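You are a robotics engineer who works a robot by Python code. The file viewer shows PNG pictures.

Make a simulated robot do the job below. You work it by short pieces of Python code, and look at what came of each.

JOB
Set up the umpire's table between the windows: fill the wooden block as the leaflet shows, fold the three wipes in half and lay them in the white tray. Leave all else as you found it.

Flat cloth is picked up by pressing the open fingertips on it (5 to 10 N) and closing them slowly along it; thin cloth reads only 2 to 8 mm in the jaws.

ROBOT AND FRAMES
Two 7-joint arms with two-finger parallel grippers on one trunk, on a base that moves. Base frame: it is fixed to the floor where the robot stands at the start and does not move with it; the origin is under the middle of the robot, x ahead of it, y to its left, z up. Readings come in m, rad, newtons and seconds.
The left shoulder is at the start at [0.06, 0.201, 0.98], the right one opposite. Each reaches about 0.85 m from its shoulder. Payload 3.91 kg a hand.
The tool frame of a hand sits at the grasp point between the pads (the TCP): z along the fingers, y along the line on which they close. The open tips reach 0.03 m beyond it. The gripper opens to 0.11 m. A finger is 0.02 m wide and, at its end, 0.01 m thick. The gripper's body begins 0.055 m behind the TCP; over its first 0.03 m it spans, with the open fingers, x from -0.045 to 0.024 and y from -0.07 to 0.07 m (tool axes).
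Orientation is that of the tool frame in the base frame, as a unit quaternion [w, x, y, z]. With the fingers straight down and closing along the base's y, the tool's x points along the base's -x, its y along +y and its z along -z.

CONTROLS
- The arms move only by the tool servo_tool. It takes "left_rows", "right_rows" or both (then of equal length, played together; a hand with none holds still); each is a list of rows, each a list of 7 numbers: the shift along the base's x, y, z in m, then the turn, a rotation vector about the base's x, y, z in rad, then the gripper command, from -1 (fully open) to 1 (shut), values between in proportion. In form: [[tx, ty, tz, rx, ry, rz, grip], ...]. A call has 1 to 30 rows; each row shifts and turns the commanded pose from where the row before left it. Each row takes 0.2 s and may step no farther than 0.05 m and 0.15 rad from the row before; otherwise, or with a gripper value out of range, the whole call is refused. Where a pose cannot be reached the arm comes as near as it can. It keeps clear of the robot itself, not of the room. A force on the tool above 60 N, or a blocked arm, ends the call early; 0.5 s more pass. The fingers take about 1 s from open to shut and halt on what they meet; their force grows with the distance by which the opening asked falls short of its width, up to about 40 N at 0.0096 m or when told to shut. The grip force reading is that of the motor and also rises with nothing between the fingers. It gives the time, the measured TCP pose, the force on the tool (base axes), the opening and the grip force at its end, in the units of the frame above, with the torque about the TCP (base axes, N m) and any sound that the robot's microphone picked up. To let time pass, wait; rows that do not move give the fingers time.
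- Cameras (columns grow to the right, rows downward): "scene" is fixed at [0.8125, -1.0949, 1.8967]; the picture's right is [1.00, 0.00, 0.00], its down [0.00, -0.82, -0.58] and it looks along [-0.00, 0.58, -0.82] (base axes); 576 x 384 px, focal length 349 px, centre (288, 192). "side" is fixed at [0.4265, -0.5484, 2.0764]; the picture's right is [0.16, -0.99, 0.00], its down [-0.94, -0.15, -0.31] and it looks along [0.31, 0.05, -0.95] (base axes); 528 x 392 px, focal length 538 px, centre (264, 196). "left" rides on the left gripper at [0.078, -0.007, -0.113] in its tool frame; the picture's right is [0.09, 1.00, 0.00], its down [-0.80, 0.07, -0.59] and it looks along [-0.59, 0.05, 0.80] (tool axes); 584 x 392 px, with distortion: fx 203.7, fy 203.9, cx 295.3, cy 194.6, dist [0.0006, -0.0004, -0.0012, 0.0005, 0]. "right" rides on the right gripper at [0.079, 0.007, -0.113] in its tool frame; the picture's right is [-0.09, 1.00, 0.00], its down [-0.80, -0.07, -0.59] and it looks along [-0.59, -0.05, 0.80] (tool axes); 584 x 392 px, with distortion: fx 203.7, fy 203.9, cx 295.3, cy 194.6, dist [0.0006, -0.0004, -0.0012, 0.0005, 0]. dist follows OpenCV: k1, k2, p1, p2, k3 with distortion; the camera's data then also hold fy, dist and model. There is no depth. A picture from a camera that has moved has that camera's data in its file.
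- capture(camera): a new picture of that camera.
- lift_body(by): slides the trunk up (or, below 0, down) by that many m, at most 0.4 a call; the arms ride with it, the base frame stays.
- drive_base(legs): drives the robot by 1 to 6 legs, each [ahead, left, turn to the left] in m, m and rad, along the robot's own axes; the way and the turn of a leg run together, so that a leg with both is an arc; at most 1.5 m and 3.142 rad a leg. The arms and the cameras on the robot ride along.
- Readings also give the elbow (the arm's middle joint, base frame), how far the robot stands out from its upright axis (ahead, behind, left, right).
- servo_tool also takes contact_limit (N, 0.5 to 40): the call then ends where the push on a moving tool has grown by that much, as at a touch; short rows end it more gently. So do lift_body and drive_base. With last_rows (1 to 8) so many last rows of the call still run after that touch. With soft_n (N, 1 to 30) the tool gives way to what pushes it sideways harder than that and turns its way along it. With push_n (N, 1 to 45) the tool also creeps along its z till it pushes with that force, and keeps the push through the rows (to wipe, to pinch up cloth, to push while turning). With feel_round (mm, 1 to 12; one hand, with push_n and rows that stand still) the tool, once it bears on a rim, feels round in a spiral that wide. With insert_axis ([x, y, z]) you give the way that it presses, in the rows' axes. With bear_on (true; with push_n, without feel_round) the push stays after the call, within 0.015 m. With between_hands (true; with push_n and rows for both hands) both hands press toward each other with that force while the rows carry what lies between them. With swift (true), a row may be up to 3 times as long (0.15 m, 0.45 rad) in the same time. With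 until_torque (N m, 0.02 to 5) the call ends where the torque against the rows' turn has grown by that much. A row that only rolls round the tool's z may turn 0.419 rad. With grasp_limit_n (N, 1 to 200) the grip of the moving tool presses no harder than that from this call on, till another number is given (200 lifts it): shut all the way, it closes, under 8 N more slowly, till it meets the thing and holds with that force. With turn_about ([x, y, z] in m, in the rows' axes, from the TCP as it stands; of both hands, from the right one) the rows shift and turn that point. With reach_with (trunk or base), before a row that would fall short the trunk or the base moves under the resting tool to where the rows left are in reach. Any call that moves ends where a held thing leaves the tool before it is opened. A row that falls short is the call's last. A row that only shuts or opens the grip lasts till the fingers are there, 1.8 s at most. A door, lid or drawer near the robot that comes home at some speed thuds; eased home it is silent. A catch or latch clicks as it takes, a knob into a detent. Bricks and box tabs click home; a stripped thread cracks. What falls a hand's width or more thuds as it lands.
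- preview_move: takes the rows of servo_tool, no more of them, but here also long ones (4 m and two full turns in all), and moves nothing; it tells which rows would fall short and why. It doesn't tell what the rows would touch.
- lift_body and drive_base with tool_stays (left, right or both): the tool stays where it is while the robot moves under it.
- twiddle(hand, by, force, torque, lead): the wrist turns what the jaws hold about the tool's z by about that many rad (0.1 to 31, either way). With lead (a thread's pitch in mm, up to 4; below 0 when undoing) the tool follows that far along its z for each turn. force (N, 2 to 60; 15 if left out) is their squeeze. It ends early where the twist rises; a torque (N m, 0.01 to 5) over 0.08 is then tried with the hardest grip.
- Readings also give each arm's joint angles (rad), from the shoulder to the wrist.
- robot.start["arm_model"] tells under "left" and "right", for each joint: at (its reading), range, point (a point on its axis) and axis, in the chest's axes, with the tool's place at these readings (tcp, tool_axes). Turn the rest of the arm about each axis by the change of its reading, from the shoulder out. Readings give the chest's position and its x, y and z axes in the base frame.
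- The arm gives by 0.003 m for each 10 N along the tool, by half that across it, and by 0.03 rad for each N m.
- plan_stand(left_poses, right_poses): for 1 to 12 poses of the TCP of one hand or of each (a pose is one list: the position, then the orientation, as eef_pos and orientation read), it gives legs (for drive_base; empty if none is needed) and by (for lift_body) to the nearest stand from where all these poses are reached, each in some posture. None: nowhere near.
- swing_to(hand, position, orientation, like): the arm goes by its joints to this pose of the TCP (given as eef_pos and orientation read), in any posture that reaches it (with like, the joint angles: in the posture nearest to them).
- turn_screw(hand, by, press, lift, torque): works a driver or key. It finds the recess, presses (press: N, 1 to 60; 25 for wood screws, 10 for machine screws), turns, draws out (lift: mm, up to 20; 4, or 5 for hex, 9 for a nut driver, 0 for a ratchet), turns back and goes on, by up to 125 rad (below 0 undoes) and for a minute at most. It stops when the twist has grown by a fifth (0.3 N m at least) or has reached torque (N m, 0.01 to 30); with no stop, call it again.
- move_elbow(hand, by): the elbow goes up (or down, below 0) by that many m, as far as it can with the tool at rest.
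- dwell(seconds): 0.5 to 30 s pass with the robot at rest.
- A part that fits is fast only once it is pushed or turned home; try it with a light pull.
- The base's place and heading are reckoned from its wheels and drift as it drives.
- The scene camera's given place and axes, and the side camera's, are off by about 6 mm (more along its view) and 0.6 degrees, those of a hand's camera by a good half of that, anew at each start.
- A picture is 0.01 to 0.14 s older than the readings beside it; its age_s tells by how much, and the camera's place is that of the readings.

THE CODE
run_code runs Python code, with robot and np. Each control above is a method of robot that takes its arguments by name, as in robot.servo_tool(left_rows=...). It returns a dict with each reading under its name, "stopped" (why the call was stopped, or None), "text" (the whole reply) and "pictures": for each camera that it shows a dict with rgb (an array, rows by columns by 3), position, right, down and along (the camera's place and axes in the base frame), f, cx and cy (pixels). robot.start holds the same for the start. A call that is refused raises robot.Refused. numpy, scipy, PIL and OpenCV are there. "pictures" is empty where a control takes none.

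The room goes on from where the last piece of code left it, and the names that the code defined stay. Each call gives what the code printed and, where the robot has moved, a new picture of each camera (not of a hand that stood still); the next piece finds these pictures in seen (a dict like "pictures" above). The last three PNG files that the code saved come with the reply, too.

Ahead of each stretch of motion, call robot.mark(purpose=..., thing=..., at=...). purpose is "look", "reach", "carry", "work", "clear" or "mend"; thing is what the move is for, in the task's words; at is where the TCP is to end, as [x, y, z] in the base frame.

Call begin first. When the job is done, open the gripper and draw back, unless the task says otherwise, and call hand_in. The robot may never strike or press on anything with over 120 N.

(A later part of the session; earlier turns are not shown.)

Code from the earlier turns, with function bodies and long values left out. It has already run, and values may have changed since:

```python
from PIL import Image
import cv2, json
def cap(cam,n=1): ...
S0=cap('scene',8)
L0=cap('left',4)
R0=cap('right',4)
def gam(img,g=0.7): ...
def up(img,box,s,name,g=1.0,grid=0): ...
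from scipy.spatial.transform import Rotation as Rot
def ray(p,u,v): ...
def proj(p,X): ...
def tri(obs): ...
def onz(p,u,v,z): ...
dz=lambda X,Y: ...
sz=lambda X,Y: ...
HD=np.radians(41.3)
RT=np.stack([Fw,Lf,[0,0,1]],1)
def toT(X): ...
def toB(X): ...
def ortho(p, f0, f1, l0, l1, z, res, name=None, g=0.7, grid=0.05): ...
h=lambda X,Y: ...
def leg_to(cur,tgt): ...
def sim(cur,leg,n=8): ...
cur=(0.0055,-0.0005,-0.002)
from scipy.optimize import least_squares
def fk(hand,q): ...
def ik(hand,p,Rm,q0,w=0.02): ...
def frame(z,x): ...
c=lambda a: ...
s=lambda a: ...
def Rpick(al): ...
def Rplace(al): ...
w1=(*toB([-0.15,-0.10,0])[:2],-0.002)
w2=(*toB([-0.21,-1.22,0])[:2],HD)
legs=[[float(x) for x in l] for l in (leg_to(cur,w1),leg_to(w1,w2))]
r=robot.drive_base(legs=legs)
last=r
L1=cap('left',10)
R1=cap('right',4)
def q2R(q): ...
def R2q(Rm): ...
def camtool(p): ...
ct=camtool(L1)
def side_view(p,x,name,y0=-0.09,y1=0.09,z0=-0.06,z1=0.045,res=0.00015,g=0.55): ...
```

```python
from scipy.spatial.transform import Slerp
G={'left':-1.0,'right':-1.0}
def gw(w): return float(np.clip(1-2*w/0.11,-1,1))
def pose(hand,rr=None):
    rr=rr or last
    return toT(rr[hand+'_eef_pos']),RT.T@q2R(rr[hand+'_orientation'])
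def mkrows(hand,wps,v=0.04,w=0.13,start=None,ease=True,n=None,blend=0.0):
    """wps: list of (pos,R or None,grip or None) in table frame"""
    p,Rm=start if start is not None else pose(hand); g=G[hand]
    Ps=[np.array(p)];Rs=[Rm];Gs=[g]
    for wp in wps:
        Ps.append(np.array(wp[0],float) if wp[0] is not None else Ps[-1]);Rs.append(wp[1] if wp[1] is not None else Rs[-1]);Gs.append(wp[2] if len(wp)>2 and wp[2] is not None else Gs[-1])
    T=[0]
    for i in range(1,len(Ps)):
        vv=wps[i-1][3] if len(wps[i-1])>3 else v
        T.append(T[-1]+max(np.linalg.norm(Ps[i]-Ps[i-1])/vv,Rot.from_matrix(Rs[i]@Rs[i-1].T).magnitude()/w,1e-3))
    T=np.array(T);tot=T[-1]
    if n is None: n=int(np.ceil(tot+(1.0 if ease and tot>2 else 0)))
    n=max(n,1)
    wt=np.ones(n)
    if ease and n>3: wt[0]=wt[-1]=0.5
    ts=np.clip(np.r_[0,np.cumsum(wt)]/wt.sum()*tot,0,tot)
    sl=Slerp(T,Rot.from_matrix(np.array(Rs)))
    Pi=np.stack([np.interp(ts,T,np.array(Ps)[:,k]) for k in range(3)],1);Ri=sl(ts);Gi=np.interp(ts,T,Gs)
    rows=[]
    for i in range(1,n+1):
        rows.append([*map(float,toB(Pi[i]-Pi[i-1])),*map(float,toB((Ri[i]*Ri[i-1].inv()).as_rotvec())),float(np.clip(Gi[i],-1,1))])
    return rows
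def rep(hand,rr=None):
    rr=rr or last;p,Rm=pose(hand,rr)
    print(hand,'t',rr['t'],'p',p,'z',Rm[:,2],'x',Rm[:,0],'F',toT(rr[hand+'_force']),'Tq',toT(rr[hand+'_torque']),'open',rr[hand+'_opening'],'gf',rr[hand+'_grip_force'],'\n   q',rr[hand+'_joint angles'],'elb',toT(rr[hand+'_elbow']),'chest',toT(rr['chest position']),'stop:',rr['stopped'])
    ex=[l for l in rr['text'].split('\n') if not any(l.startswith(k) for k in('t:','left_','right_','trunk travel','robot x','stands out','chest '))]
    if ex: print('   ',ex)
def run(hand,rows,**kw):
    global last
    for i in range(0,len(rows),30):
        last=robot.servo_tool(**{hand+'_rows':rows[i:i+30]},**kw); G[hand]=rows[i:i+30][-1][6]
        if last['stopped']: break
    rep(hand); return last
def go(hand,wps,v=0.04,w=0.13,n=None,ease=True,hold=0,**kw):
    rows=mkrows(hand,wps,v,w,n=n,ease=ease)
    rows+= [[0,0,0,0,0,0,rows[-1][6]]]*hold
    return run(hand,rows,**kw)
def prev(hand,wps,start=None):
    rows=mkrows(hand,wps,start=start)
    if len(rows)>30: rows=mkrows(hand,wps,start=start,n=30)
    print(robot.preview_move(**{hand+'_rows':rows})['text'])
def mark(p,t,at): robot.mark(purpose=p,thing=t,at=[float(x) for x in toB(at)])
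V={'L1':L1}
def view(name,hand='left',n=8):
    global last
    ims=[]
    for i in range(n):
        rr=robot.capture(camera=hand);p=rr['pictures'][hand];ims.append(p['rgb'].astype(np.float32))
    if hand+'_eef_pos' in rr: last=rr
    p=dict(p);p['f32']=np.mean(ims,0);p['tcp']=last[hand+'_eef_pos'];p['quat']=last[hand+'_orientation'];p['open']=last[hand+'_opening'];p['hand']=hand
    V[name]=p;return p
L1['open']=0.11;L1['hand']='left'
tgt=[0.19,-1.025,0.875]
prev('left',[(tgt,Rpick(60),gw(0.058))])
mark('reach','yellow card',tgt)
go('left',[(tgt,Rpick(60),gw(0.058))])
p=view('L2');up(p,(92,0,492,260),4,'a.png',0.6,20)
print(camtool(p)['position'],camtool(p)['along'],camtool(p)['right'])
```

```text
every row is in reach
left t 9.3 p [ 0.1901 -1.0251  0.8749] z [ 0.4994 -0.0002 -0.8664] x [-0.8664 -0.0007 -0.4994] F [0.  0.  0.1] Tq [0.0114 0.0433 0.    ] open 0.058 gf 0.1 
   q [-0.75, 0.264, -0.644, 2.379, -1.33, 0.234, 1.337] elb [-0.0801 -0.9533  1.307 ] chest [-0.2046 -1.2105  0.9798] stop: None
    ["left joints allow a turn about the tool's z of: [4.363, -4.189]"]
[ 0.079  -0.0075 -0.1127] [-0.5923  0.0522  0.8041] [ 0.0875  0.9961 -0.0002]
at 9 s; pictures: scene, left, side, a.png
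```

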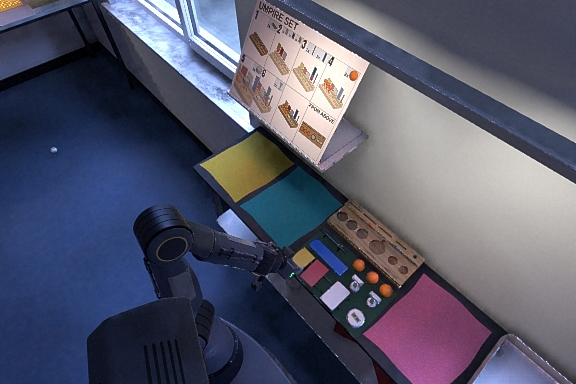

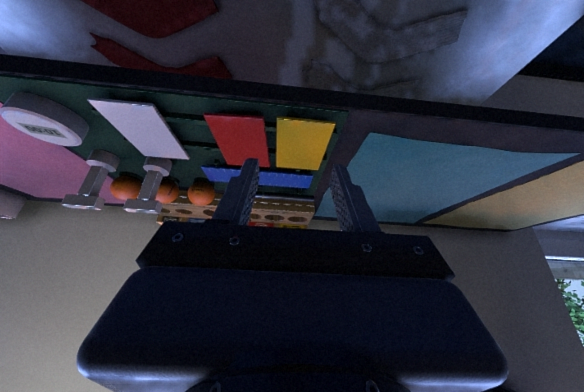

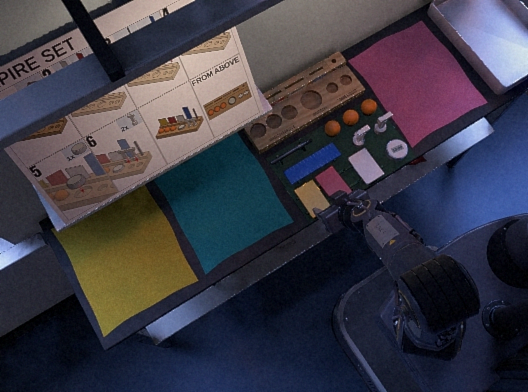

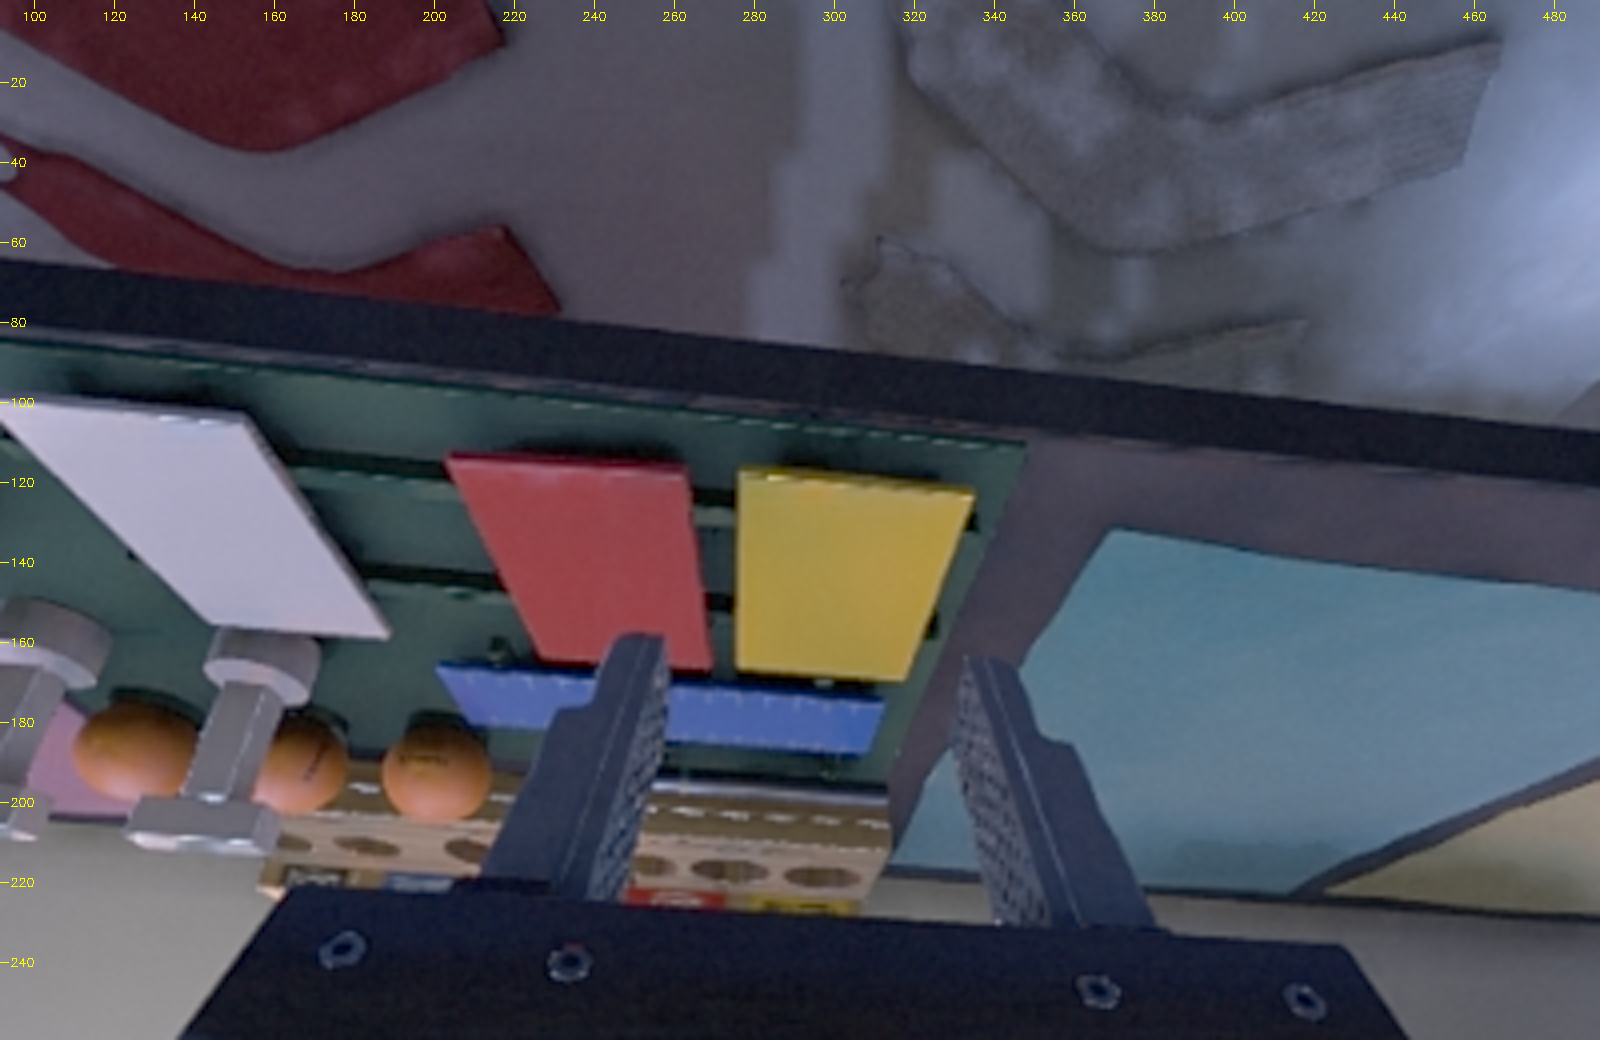

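```python
from scipy.spatial import ConvexHull
from scipy.ndimage import map_coordinates, gaussian_filter1d
# told mount (tool frame), averaged
def orth(M):
    U,_,Vt=np.linalg.svd(M);return U@Vt
def camM(p): return orth(np.stack([p['right'],p['down'],p['along']],1))
def told_mount(ps):
    cs=[camtool(p) for p in ps]
    return np.mean([c_['position'] for c_ in cs],0),orth(np.mean([camM(c_) for c_ in cs],0))
MT={'left':told_mount([L0,L1,V['L2']]),'right':told_mount([R0,R1])}
CAL={'left':np.zeros(6),'right':np.zeros(6)}
def toolpose(p):
    Rt=RT.T@camM(p)@MT[p['hand']][1].T
    return toT(p['tcp']),Rt
def tcam(p,cal=None,tool=False):
    """corrected camera in table frame (or tool frame)"""
    hd=p['hand'];cal=CAL[hd] if cal is None else cal
    pos=MT[hd][0]+cal[:3];M=Rot.from_rotvec(cal[3:]).as_matrix()@MT[hd][1]
    if not tool:
        t,Rt=toolpose(p);pos=t+Rt@pos;M=Rt@M
    o={k:p[k] for k in('f','fy','cx','cy','dist','f32')};o.update(position=pos,right=M[:,0],down=M[:,1],along=M[:,2]);return o
def proj(p,X):
    X=np.atleast_2d(X)-p['position']
    z=X@p['along'];x=X@p['right']/z;y=X@p['down']/z
    if 'dist' in p:
        k1,k2,p1,p2,k3=p['dist'];r2=x*x+y*y;rad=1+k1*r2+k2*r2*r2
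        x,y=x*rad+2*p1*x*y+p2*(r2+2*x*x),y*rad+p1*(r2+2*y*y)+2*p2*x*y
        return np.stack([p['cx']+p['f']*x,p['cy']+p['fy']*y],1)
    return np.stack([p['cx']+p['f']*x,p['cy']+p['f']*y],1)
def edge_search(img,uv,nrm,rng=3.0,sig=0.4):
    ts=np.arange(-rng-1,rng+1.01,0.1);tn=np.stack([-nrm[:,1],nrm[:,0]],1)
    prof=0
    for o in(-0.7,0,0.7):
        P_=uv[:,None,:]+ts[None,:,None]*nrm[:,None,:]+o*tn[:,None,:]
        prof=prof+np.stack([map_coordinates(img[...,k],[P_[...,1],P_[...,0]],order=1,mode='nearest') for k in range(3)],-1)/3
    gr=np.linalg.norm(gaussian_filter1d(prof,sig*10+2,axis=1,order=1),axis=2)*10
    gr[:,np.abs(ts)>rng]=0
    i=gr.argmax(1);return uv+ts[i][:,None]*nrm,gr[np.arange(len(i)),i],np.abs(ts[i])<rng-0.15
def boxpts(cen,Rm,dims):
    sg=np.array([[i,j,k] for i in(-1,1) for j in(-1,1) for k in(-1,1)])
    return cen+(sg*np.array(dims)/2)@Rm.T
def sil_samples(cam,corners,step=2.5,marg=2.0):
    uv=proj(cam,corners);hv=ConvexHull(uv).vertices;out=[];cen=uv.mean(0)
    for a,b in zip(hv,np.roll(hv,-1)):
        Ln=np.linalg.norm(uv[b]-uv[a])
        if Ln<2*marg+2: continue
        d=(uv[b]-uv[a])/Ln;n=np.array([d[1],-d[0]])
        if n@(uv[a]-cen)<0:n=-n
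        for t in np.arange(marg,Ln-marg,step)/Ln: out.append((a,b,t,n))
    return out
def overlay(p,cam,sets,box,sc,name,g=0.6,dots=None):
    x0,y0,x1,y1=box
    a=gam(cv2.resize(p['f32'][y0:y1,x0:x1],None,fx=sc,fy=sc,interpolation=cv2.INTER_CUBIC),g).copy()
    f=lambda uv:np.round(((uv-[x0,y0]+0.5)*sc-0.5)*16).astype(np.int32)
    for X,hull in sets:
        uv=proj(cam,X)
        if hull: uv=uv[ConvexHull(uv).vertices]
        cv2.polylines(a,[f(uv)],True,(0,255,0),1,cv2.LINE_AA,4)
    if dots is not None:
        for d in f(np.array(dots)): cv2.circle(a,tuple(int(x) for x in d),24,(255,0,255),-1,cv2.LINE_AA,4)
    for x in range((x0//10+1)*10,x1,10):
        if sc*10<30 and x%20: continue
        X=int((x-x0+0.5)*sc); cv2.line(a,(X,0),(X,8),(255,255,0),1); cv2.putText(a,str(x),(X-12,20),0,0.4,(255,255,0),1)
    for y in range((y0//10+1)*10,y1,10):
        Y=int((y-y0+0.5)*sc); cv2.line(a,(0,Y),(8,Y),(255,255,0),1); cv2.putText(a,str(y),(10,Y+4),0,0.4,(255,255,0),1)
    if name: Image.fromarray(a).save(name)
    return a
z1=lambda X,Y:(190+X/5-.5,Y/5-.5); z2=lambda X,Y:(92+X/4-.5,Y/4-.5)
for k,(a,b) in {'y nr':((1208,177),(740,477)),'y nl':((1443,205),(974,498)),'y fl':((1250,592),(906,682)),'y fr':((1054,573),(736,668)),'r nr':((908,168),(446,461)),'r nl':((1152,182),(686,473)),'r fl':((1029,577),(712,671)),'w nl':((728,116),(241,422)),'w fl':((662,532),(388,639)),'g nr':((677,600),(438,666)),'g nl':((1203,652),(883,700)),'g fl':((1143,779),(868,755)),'b1':((577,836),(437,773))}.items():
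    X,e=tri([(tcam(V['L1']),*z1(*a)),(tcam(V['L2']),*z2(*b))]);print(k,X,np.array(e))
side_view(camtool(V['L2']),0.01,'a.png',-0.06,0.06,res=0.0001)
up(V['L2'],(190,90,360,200),9,'b.png',0.55,10)
```

```text
y nr [ 0.2095 -1.0464  0.795 ] [0.0017 0.0017]
y nl [ 0.2095 -0.9919  0.7953] [0.0015 0.0015]
y fl [ 0.2935 -0.9926  0.7952] [0.0014 0.0014]
y fr [ 0.2932 -1.048   0.7953] [0.0013 0.0013]
r nr [ 0.2135 -1.1133  0.7949] [0.0012 0.0012]
r nl [ 0.2111 -1.0585  0.7942] [0.0012 0.0012]
r fl [ 0.2943 -1.0553  0.7967] [0.001 0.001]
w nl [ 0.2079 -1.155   0.795 ] [0.0005 0.0005]
w fl [ 0.2911 -1.1558  0.7966] [0.0004 0.0004]
g nr [ 0.309  -1.1478  0.7942] [0.0012 0.0012]
g nl [ 0.3107 -0.9971  0.7933] [0.0007 0.0007]
g fl [ 0.3491 -0.9975  0.7957] [0.0014 0.0014]
b1 [ 0.3773 -1.1685  0.8051] [0.0006 0.0006]
at 9 s; pictures: a.png, b.png
```

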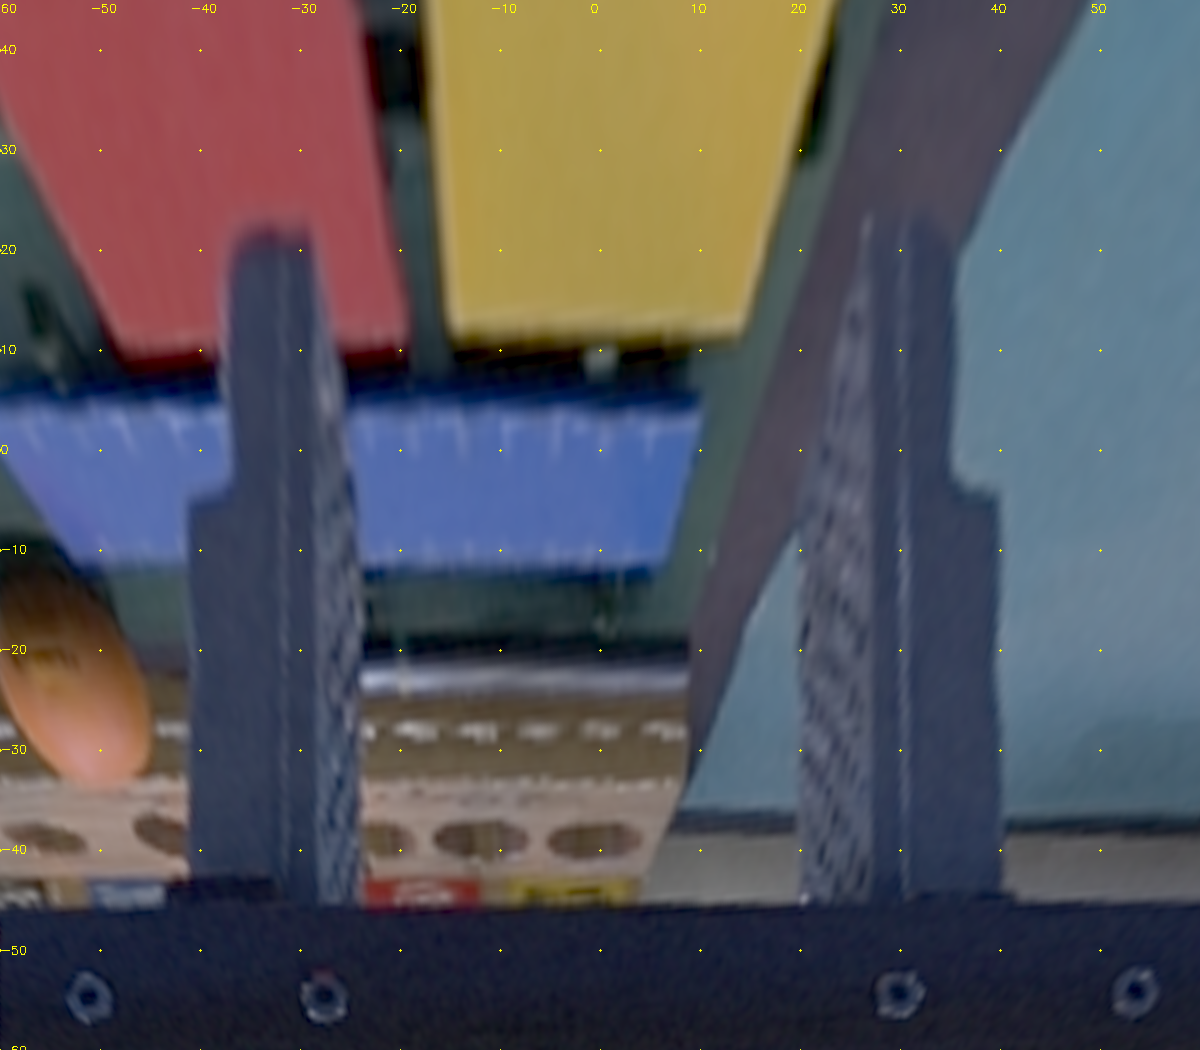

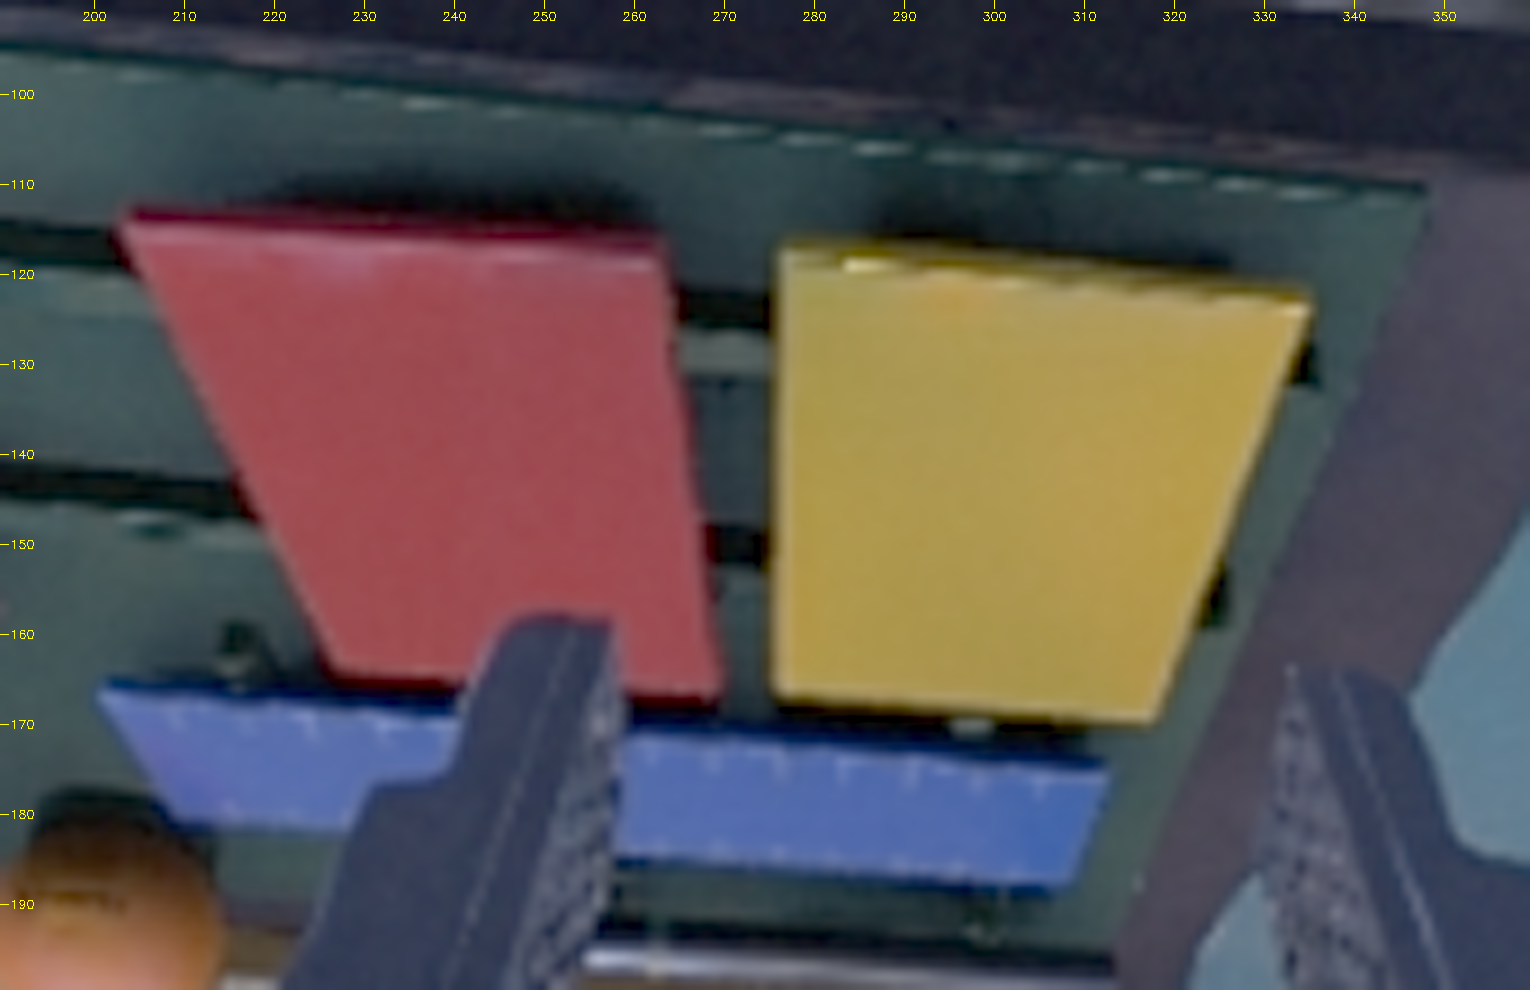

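```python
# generic edge bundle adjustment
class BA:
    def __init__(s): s.x={};s.pr={};s.terms=[]
    def par(s,k,v,sig=None):
        s.x[k]=np.atleast_1d(np.array(v,float))
        if sig is not None: s.pr[k]=(s.x[k].copy(),np.broadcast_to(np.array(sig,float),s.x[k].shape).copy())
    def cam(s,vn,x,tool=False):
        p=V[vn];cm=tcam(p,x['cal_'+p['hand']],tool)
        cm['f']=cm['f']*(1+x['fs'][0]);cm['fy']=cm['fy']*(1+x['fs'][0])
        if not tool and 'dv_'+vn in x:
            d=x['dv_'+vn];Rr=Rot.from_rotvec(d[3:]).as_matrix();t=toT(p['tcp'])
            cm['position']=t+Rr@(cm['position']-t)+d[:3]
            for k in('right','down','along'):cm[k]=Rr@cm[k]
        return cm
    def solve(s,free=None,verbose=True):
        ks=[k for k in s.x if free is None or k in free];idx=np.cumsum([0]+[len(s.x[k]) for k in ks])
        def unp(v):
            x=dict(s.x);x.update({k:v[idx[i]:idx[i+1]] for i,k in enumerate(ks)});return x
        def rob(r): return np.sign(r)*np.sqrt(2*1.5**2/2*np.log1p((r/1.5)**2))
        def f(v,det=False):
            x=unp(v);cams={};out=[];dd={}
            for t in s.terms:
                key=(t['v'],t.get('tool',False))
                if key not in cams: cams[key]=s.cam(t['v'],x,key[1])
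                e=proj(cams[key],t['fn'](x))-t['uv']
                e=(e*t['n']).sum(1) if t.get('n') is not None else e.ravel()
                dd[t['v']+':'+t['name']]=e
                out.append(rob(e/t['sig'])*t.get('w',1))
            for k,(m,sg) in s.pr.items():
                if k in ks: out.append((x[k]-m)/sg)
            return dd if det else np.concatenate(out)
        so=least_squares(f,np.concatenate([s.x[k] for k in ks]),x_scale=0.001,max_nfev=30)
        s.x=unp(so.x);cov=np.linalg.pinv(so.jac.T@so.jac);sd=np.sqrt(np.diag(cov));s.sd={k:sd[idx[i]:idx[i+1]] for i,k in enumerate(ks)}
        s.res=f(so.x,True)
        if verbose:
            for k in ks: print(k,s.x[k],'+-',s.sd[k]*1000)
            print({k:(len(e),round(float(np.median(np.abs(e))),2)) for k,e in s.res.items()})
    def drop(s,vn,name): s.terms=[t for t in s.terms if not(t['v']==vn and t['name']==name)]
    def add_sil(s,vn,name,cf,rng=3,minG=6,mask=None,sig=0.3,w=0.45,tool=False):
        s.drop(vn,name);cm=s.cam(vn,s.x,tool);C=cf(s.x);sm=sil_samples(cm,C)
        A=np.array([q[0] for q in sm]);B=np.array([q[1] for q in sm]);T=np.array([q[2] for q in sm])[:,None];N=np.array([q[3] for q in sm])
        uv=proj(cm,C[A]*(1-T)+C[B]*T);e,g,ok=edge_search(V[vn]['f32'],uv,N,rng);ok&=g>minG
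        ok&=(uv[:,0]>3)&(uv[:,0]<580)&(uv[:,1]>3)&~grip_mask(vn,uv)
        if mask is not None: ok&=~mask(uv)
        A,B,T,N,e=A[ok],B[ok],T[ok],N[ok],e[ok]
        def fn(x): C=cf(x);return C[A]*(1-T)+C[B]*T
        s.terms.append(dict(v=vn,name=name,fn=fn,uv=e,n=N,sig=sig,w=w,tool=tool));return e
def grip_mask(vn,uv,m=2.5):
    p=V[vn];cm=tcam(p,tool=True);o=p['open']/2;bad=np.zeros(len(uv),bool)
    for C in [boxpts([0,sg*(o+0.005),-0.012],np.eye(3),[0.02,0.01,0.084]) for sg in(-1,1)]+[boxpts([0,sg*(o+0.007),-0.027],np.eye(3),[0.02,0.015,0.058]) for sg in(-1,1)]+[boxpts([-0.01,0,-0.07],np.eye(3),[0.068,0.14,0.03])]:
        h_=cv2.convexHull(proj(cm,C).astype(np.float32))
        bad|=np.array([cv2.pointPolygonTest(h_,(float(a),float(b)),True)>-m for a,b in uv])
    return bad
ba=BA()
ba.par('cal_left',np.zeros(6),[0.003]*3+[0.006]*3);ba.par('fs',[0],0.002)
for vn in('L1','L2'): ba.par('dv_'+vn,np.zeros(6),[0.0005]*3+[0.0015]*3)
ba.par('cdim',[0.054,0.085,0.003],[0.002,0.003,0.001]);ba.par('ztop',[0.7955],0.01)
ba.par('cy',[0.251,-1.020,0.0]);ba.par('cr',[0.253,-1.0845,-0.035]);ba.par('cw',[0.2495,-1.183,0.0]);ba.par('g',[0.329,-1.0725,0.0,0.7945]);ba.par('gdim',[0.15,0.04,0.002],[0.003,0.002,0.001])
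Rz=lambda a:Rot.from_euler('z',a).as_matrix()
def cardf(k): return lambda x:boxpts([x[k][0],x[k][1],x['ztop'][0]-x['cdim'][2]/2],Rz(x[k][2]),[x['cdim'][1],x['cdim'][0],x['cdim'][2]])
def gaugef(x): return boxpts([x['g'][0],x['g'][1],x['g'][3]-x['gdim'][2]/2],Rz(x['g'][2]),[x['gdim'][1],x['gdim'][0],x['gdim'][2]])
OB={'cy':cardf('cy'),'cr':cardf('cr'),'cw':cardf('cw'),'g':gaugef}
# finger points measured on the told plane x=0.01
ba.par('fin',[0.0095,0.030,0.010,0.0008],[0.0005,0.0015,0.0004,0.0006]) # half width, tip z, thickness, bevel
def add_fingers(vn,near,outer,far,tips):
    cm=camtool(V[vn]);o=V[vn]['open']/2
    for i,sg in enumerate((-1,1)):
        for nm,yv,zs,fn in [('near',near[i],(-0.035,0.01),lambda x,sg=sg:np.array([[x['fin'][0],sg*(o+x['fin'][3]),z] for z in(-0.033,0.017)])),
                            ('outer',outer[i],(0.0,0.015),lambda x,sg=sg:np.array([[x['fin'][0],sg*(o+x['fin'][2]),z] for z in(0.006,0.022)])),
                            ('far',far[i],(-0.04,-0.012),lambda x,sg=sg:np.array([[-x['fin'][0],sg*o,z] for z in(-0.015,0.022)]))]:
            uv=proj(cm,[[0.01,yv/1000,z] for z in zs]);d=uv[1]-uv[0];d/=np.linalg.norm(d)
            ba.terms.append(dict(v=vn,name=nm+str(i),tool=True,fn=fn,uv=uv,n=np.array([[d[1],-d[0]]]*2),sig=0.35))
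        uv=proj(cm,[[0.01,(near[i]+outer[i])/2000,tips[i]/1000]])
        ba.terms.append(dict(v=vn,name='tip'+str(i),tool=True,fn=lambda x,sg=sg:np.array([[x['fin'][0],sg*(o+0.005),x['fin'][1]]]),uv=uv,n=np.array([[0,1.]]),sig=0.5))
add_fingers('L1',(-52.6,51.0),(-61.2,59.3),(-43.4,39.3),(21.0,22.2))
add_fingers('L2',(-28.4,27.0),(-37.0,35.3),(-24.0,20.0),(21.7,23.0))
for it,rg in enumerate((3.5,2,1.5)):
    dots={'L1':[],'L2':[]}
    for vn in dots:
        for k,f in OB.items(): dots[vn]+=list(ba.add_sil(vn,k,f,rg))
    ba.solve(verbose=it==2);CAL['left']=ba.x['cal_left']
overlay(V['L1'],ba.cam('L1',ba.x),[(f(ba.x),True) for f in OB.values()],(270,5,490,170),6,'a.png',dots=dots['L1'])
overlay(V['L2'],ba.cam('L2',ba.x),[(f(ba.x),True) for f in OB.values()],(80,85,350,200),6,'b.png',dots=dots['L2'])
```

```text
cal_left [ 0.0039  0.0003 -0.002  -0.0018  0.001   0.0027] +- [0.3635 0.3306 1.3268 1.5388 2.4127 2.176 ]
fs [-0.0004] +- [1.9126]
dv_L1 [ 0.0001  0.0002  0.0001  0.0004 -0.0001  0.0001] +- [0.4641 0.4502 0.4519 1.3411 1.4357 1.2602]
dv_L2 [-0.0001 -0.0002 -0.0001 -0.0005  0.0001 -0.0004] +- [0.4641 0.4502 0.4513 1.2248 1.4098 1.2684]
cdim [0.0545 0.0841 0.0005] +- [0.2272 0.3122 0.258 ]
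ztop [0.7952] +- [1.1205]
cy [ 0.2474 -1.0184 -0.0181] +- [0.7247 0.5267 4.2088]
cr [ 0.2497 -1.0834  0.0332] +- [0.6706 0.4271 4.1762]
cw [ 0.2451 -1.1819 -0.013 ] +- [0.6601 0.4781 3.9112]
g [ 0.326  -1.0719 -0.0146  0.795 ] +- [0.7699 0.5199 3.5573 1.1678]
gdim [0.1518 0.0393 0.0011] +- [0.6585 0.3242 0.3701]
fin [0.0087 0.0301 0.0098 0.0007] +- [0.1727 1.2007 0.2073 0.1798]
{'L1:near0': (2, 0.03), 'L1:outer0': (2, 0.15), 'L1:far0': (2, 0.22), 'L1:tip0': (1, 0.25), 'L1:near1': (2, 0.03), 'L1:outer1': (2, 0.21), 'L1:far1': (2, 0.09), 'L1:tip1': (1, 0.0), 'L2:near0': (2, 0.05), 'L2:outer0': (2, 0.08), 'L2:far0': (2, 0.14), 'L2:tip0': (1, 0.12), 'L2:near1': (2, 0.07), 'L2:outer1': (2, 0.15), 'L2:far1': (2, 0.24), 'L2:tip1': (1, 0.47), 'L1:cy': (98, 0.1), 'L1:cr': (97, 0.1), 'L1:cw': (100, 0.1), 'L1:g': (99, 0.1), 'L2:cy': (75, 0.1), 'L2:cr': (69, 0.1), 'L2:cw': (98, 0.1), 'L2:g': (68, 0.1)}
at 9 s; pictures: a.png, b.png
```

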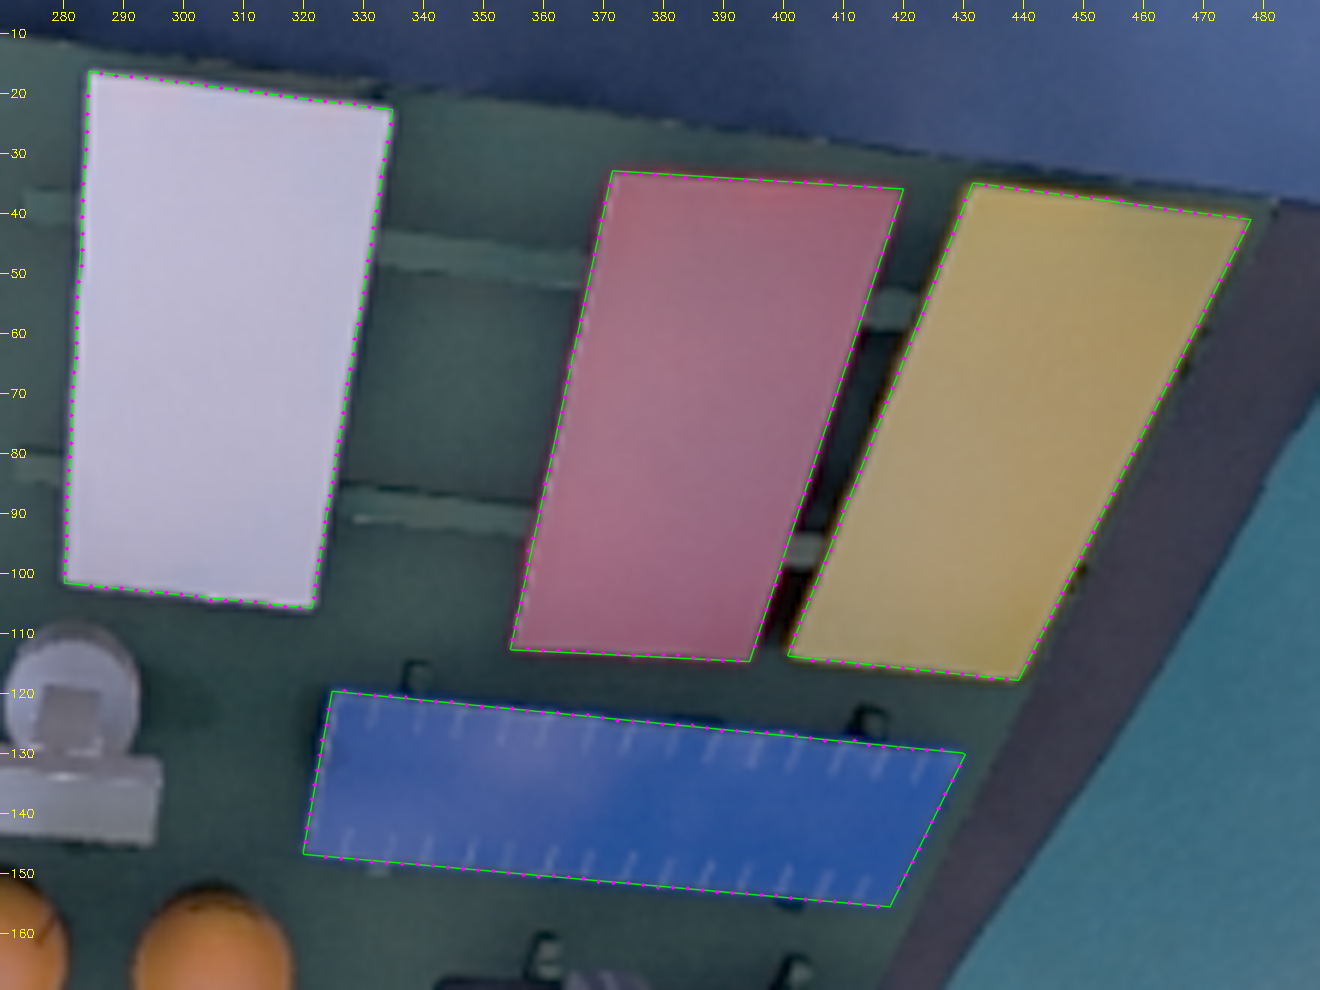

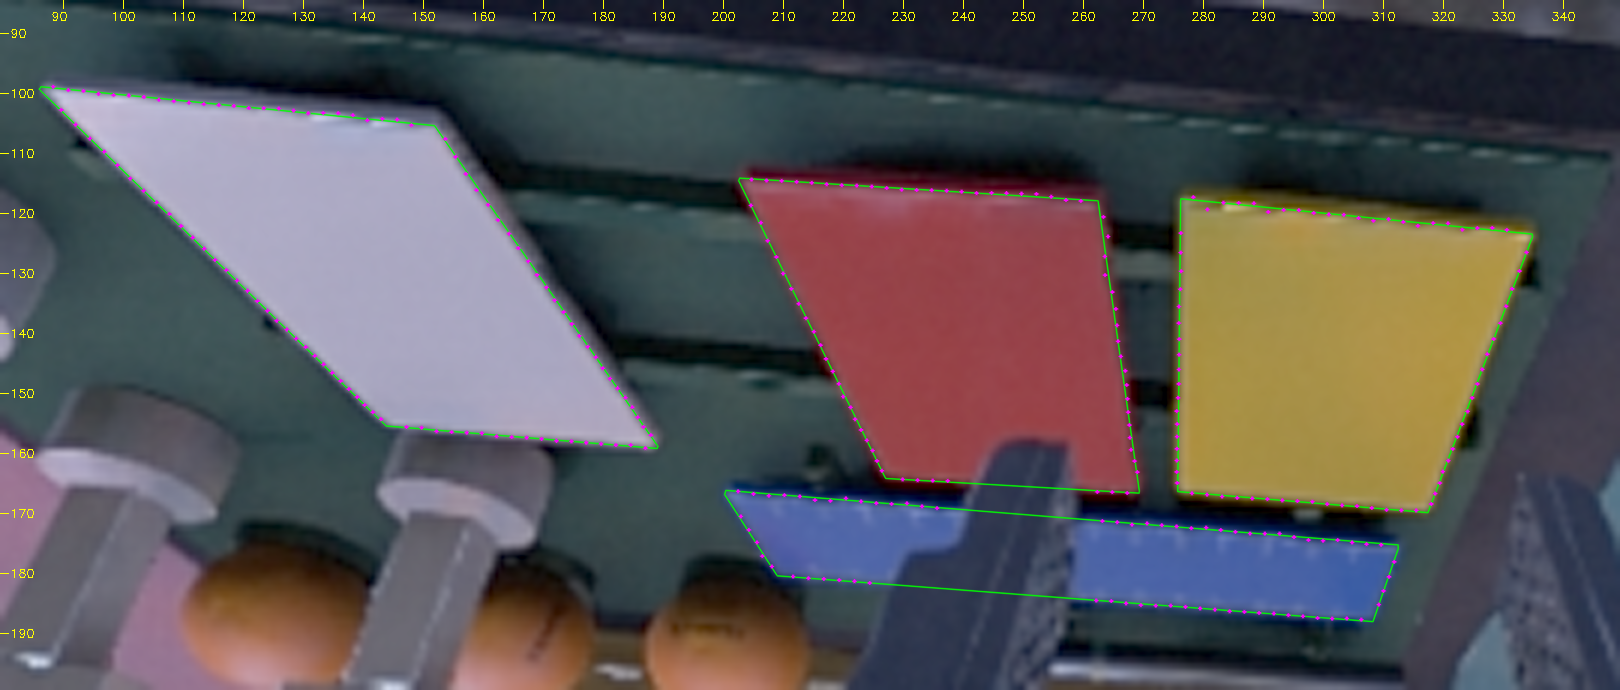

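```python
c1=ba.cam('L1',ba.x);c2=ba.cam('L2',ba.x)
def onplane(p,u,v,ax,val):
    o,d=ray(p,u,v);return o+d*(val-o[ax])/d[ax]
print('mat corner',tri([(c1,481.5,37.0),(c2,347.5,111.0)]))
for nm,(u,v) in {'near rail front top':(345,44.5),'near rail back':(345,50),'far rail f':(345,87.2),'far rail b':(345,92)}.items(): print(nm,onz(c1,u,v,0.792))
Fr=onz(c1,345,44.5,0.792)[0]
print('rail face in L2',onplane(c2,270,122,0,Fr),onplane(c2,270,126.5,0,Fr))
print('card edge',onplane(c2,240,113.2,0,0.2078),onplane(c2,240,116.3,0,0.2078))
print('ball',tri([(c1,*z1(577,836)),(c2,*z2(437,773))]))
```

```text
mat corner (array([ 0.201 , -0.9794,  0.7826]), [np.float64(0.00019762999511042337), np.float64(0.0001976299951100707)])
near rail front top [ 0.2209 -1.1384  0.792 ]
near rail back [ 0.226  -1.1372  0.792 ]
far rail f [ 0.2638 -1.1285  0.792 ]
far rail b [ 0.2693 -1.1272  0.792 ]
rail face in L2 [ 0.2209 -1.0521  0.7855] [ 0.2209 -1.0515  0.7912]
card edge [ 0.2078 -1.0788  0.7903] [ 0.2078 -1.0783  0.794 ]
ball (array([ 0.3742, -1.1683,  0.8039]), [np.float64(0.00041152464820856086), np.float64(0.00041152464820850274)])
at 9 s; pictures: none, as the robot has not moved
```

```python
Ry_=Rz(-0.018)@Rpick(60)
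mark('reach','yellow card',[0.205,-1.0174,0.8172])
go('left',[([0.188,-1.0171,0.826],Ry_,None)],v=0.025)
p=view('L3')
ba.par('dv_L3',np.zeros(6),[0.0005]*3+[0.0015]*3)
def fingers_T(vn):
    t,Rt=toolpose(V[vn]);o=V[vn]['open']/2
    return [(t+boxpts([0,sg*(o+0.005),0.017],np.eye(3),[0.02,0.01,0.026])@Rt.T,True) for sg in(-1,1)]
overlay(p,ba.cam('L3',ba.x),[(f(ba.x),True) for f in OB.values()]+fingers_T('L3'),(180,110,380,230),7,'a.png')
```

```text
left t 10.3 p [ 0.1878 -1.0168  0.8264] z [ 0.5023 -0.0077 -0.8646] x [-0.8645  0.0143 -0.5024] F [-0.1025  0.4894 -0.3   ] Tq [-0.0291  0.0123 -0.03  ] open 0.058 gf 0.1 
   q [-0.393, 0.398, -0.375, 2.423, -2.302, 0.262, 2.241] elb [-0.0236 -0.9496  1.29  ] chest [-0.2044 -1.2104  0.9799] stop: None
    ["left joints allow a turn about the tool's z of: [5.76, -1.047]"]
at 10 s; pictures: scene, left, side, a.png
```

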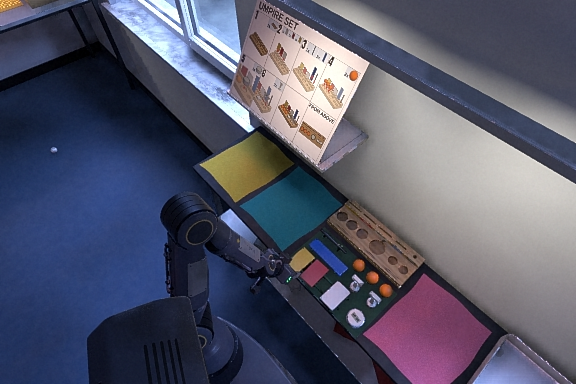

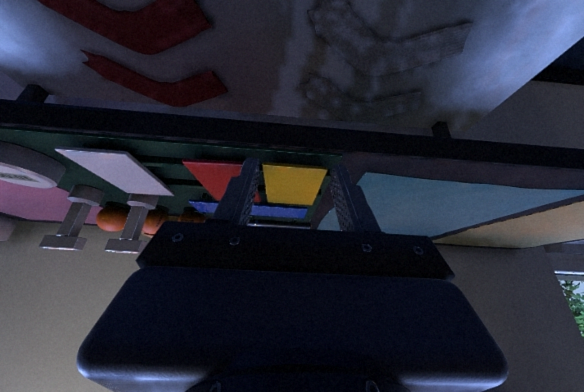

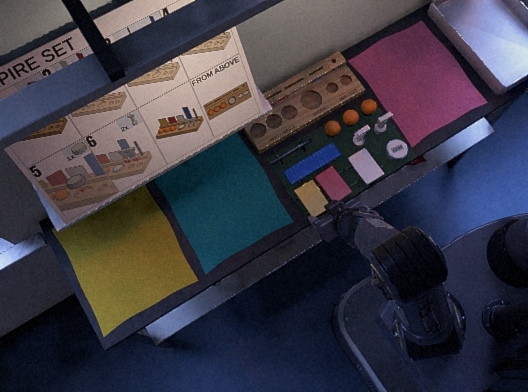

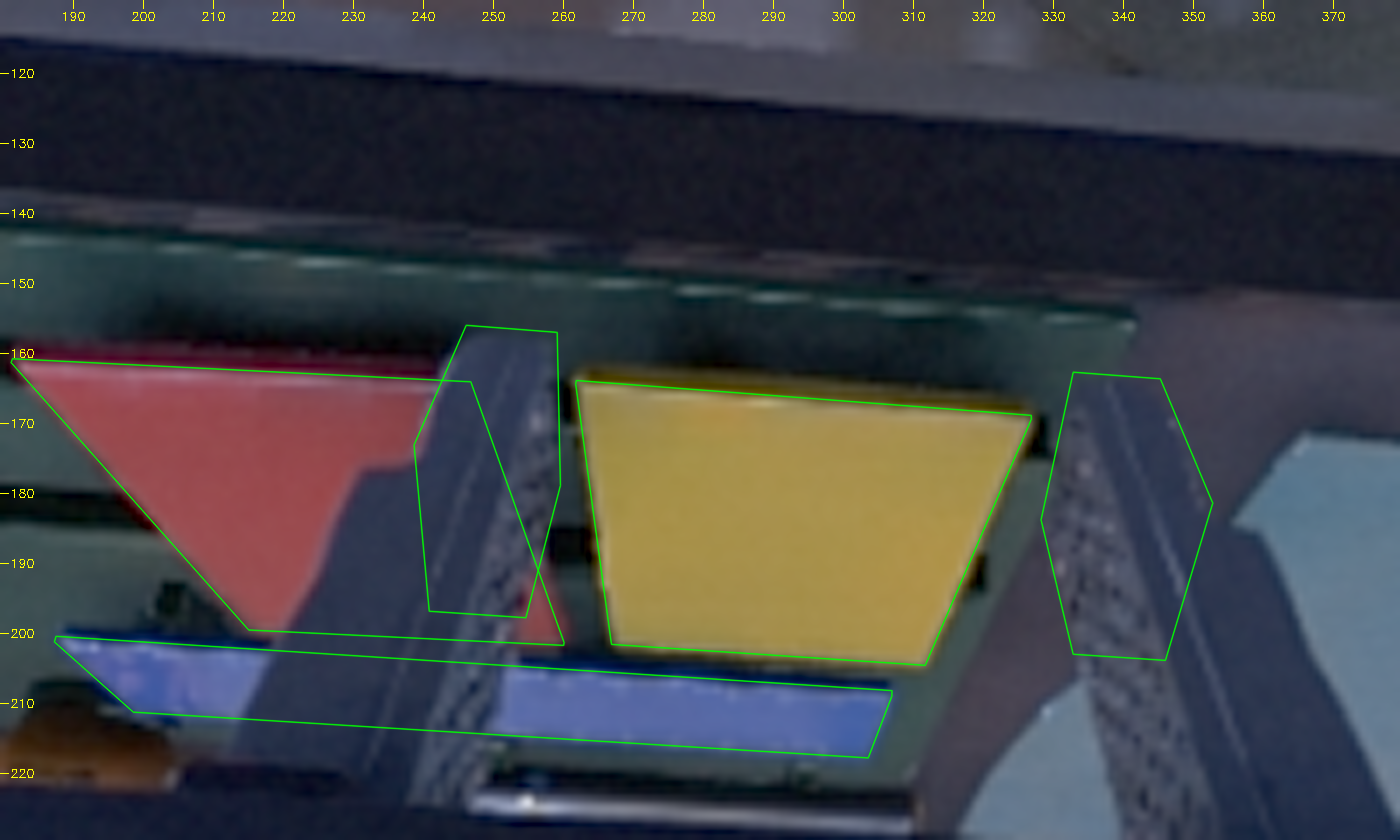

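```python
go('left',[([0.205,-1.0174,0.8172],Ry_,None)],v=0.005,contact_limit=4)
if not last['stopped']:
    run('left',[[0,0,0,0,0,0,1.0]],grasp_limit_n=15)
p=view('L4')
overlay(p,tcam(p),[(f(ba.x),True) for f in OB.values()],(180,110,380,230),7,'a.png')
```

```text
left t 12.2 p [ 0.2049 -1.0178  0.8174] z [ 0.5023 -0.0077 -0.8646] x [-0.8645  0.0143 -0.5024] F [-0.1594  0.2731  0.    ] Tq [ 0.0075 -0.0066 -0.01  ] open 0.058 gf 0.1 
   q [-0.335, 0.456, -0.332, 2.368, -2.335, 0.265, 2.269] elb [-0.0037 -0.9512  1.282 ] chest [-0.2044 -1.2104  0.98  ] stop: None
    ["left joints allow a turn about the tool's z of: [5.76, -1.047]"]
left t 14.8 p [ 0.2041 -1.0176  0.8183] z [ 0.4976 -0.0117 -0.8673] x [-0.8671  0.0205 -0.4977] F [-0.264  -0.3005 -0.1   ] Tq [ 0.0499 -0.0039  0.    ] open 0.0542 gf 12.0 
   q [-0.344, 0.45, -0.342, 2.367, -2.32, 0.251, 2.246] elb [-0.0058 -0.952   1.283 ] chest [-0.2045 -1.2105  0.98  ] stop: None
    ["left joints allow a turn about the tool's z of: [5.76, -1.047]"]
at 15 s; pictures: scene, left, side, a.png
```

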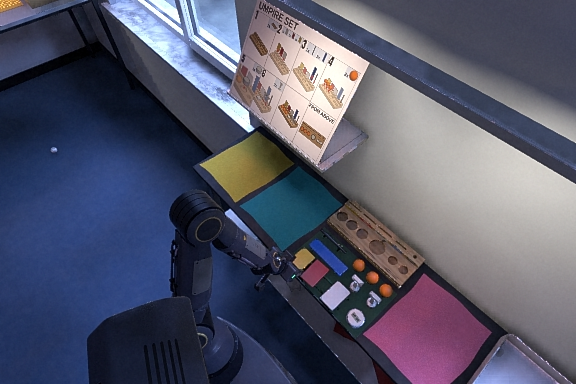

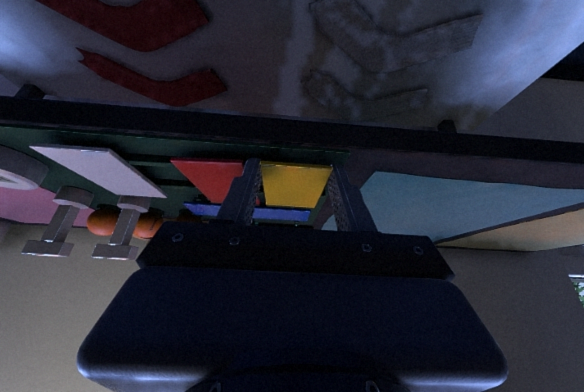

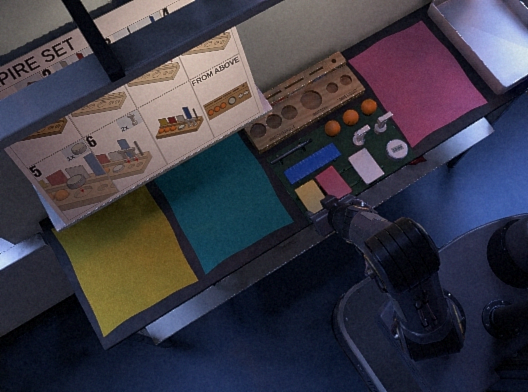

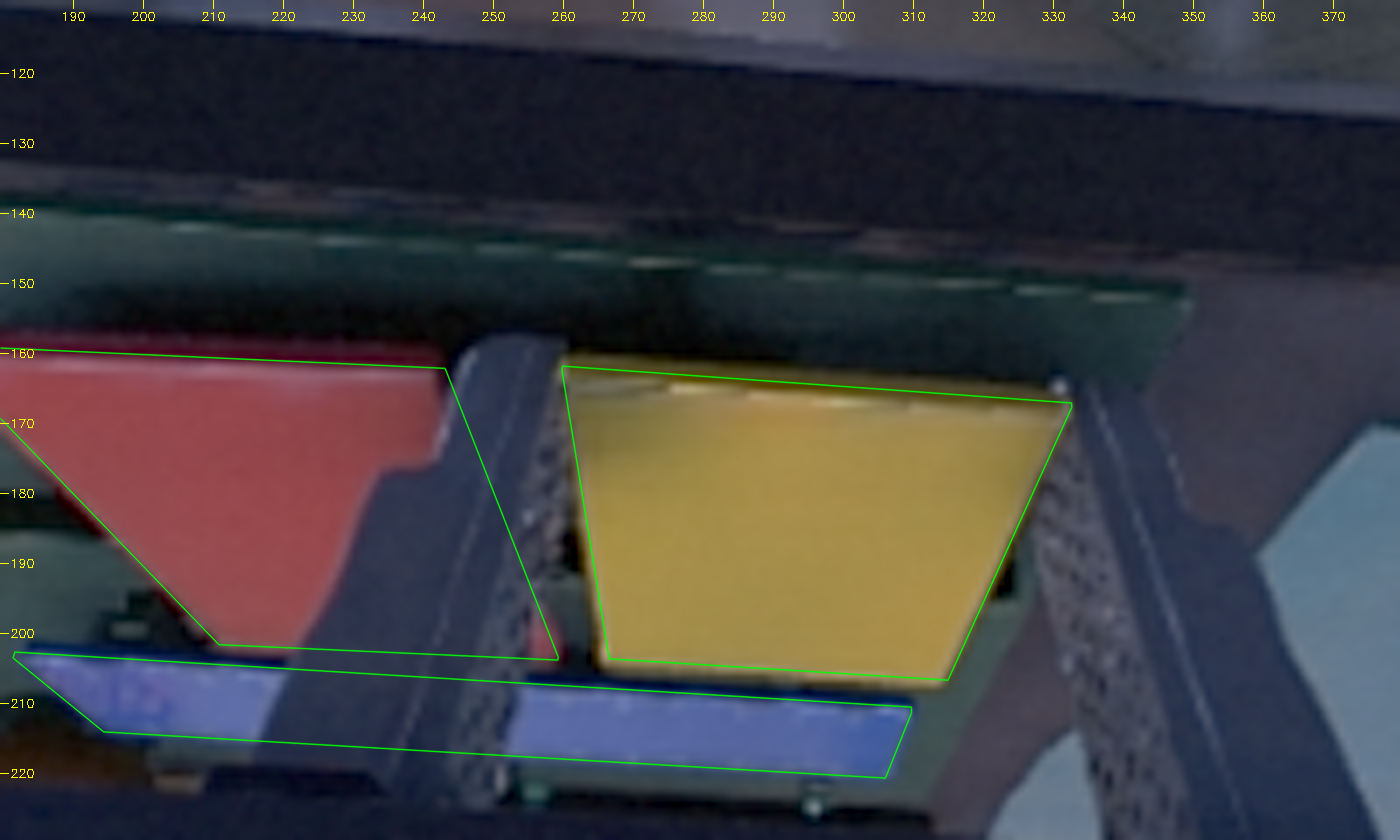

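```python
for nm,(X,Y) in {'hw':(550,1074),'h3':(737,1088),'h5':(362,1063),'h6':(237,1054)}.items(): print(nm,onz(c1,*z1(X,Y),0.8125))
for nm,(X,Y) in {'s1l':(522,84),'s1r':(606,152),'s2l':(622,168),'s3r':(817,330),'hw':(715,400)}.items(): print(nm,toT(onz(S0,*sz(X,Y),0.8385 if nm!='hw' else 0.822)))
def rollR(al,roll): return Rpick(al)@Rz(np.radians(roll))
def carry_card(Ls):
    p0,R0_=pose('left')
    return [(p0+[0.003,0,0.03],R0_,None,0.02),([0.26,p0[1]*0.75+Ls*0.25,0.905],rollR(53,40),None),([0.33,(p0[1]+Ls)/2,0.935],rollR(45,90),None),([0.42,Ls,0.948],rollR(36,145),None),([0.48,Ls,0.945],rollR(30,178),None),([0.497,Ls,0.932],rollR(30,180),None,0.02)]
wps=carry_card(-1.003)
rows=mkrows('left',wps,w=0.14);print(len(rows));print(robot.preview_move(left_rows=rows)['text'])
```

```text
hw [ 0.4646 -1.1679  0.8125]
h3 [ 0.4661 -1.1007  0.8125]
h5 [ 0.4646 -1.2338  0.8125]
h6 [ 0.4638 -1.2769  0.8125]
s1l [ 0.5166 -0.9779  0.8385]
s1r [ 0.5184 -1.0345  0.8385]
s2l [ 0.5174 -1.0463  0.8385]
s3r [ 0.5196 -1.1704  0.8385]
hw [ 0.4624 -1.1594  0.822 ]
26
every row is in reach
at 15 s; pictures: scene, side
```

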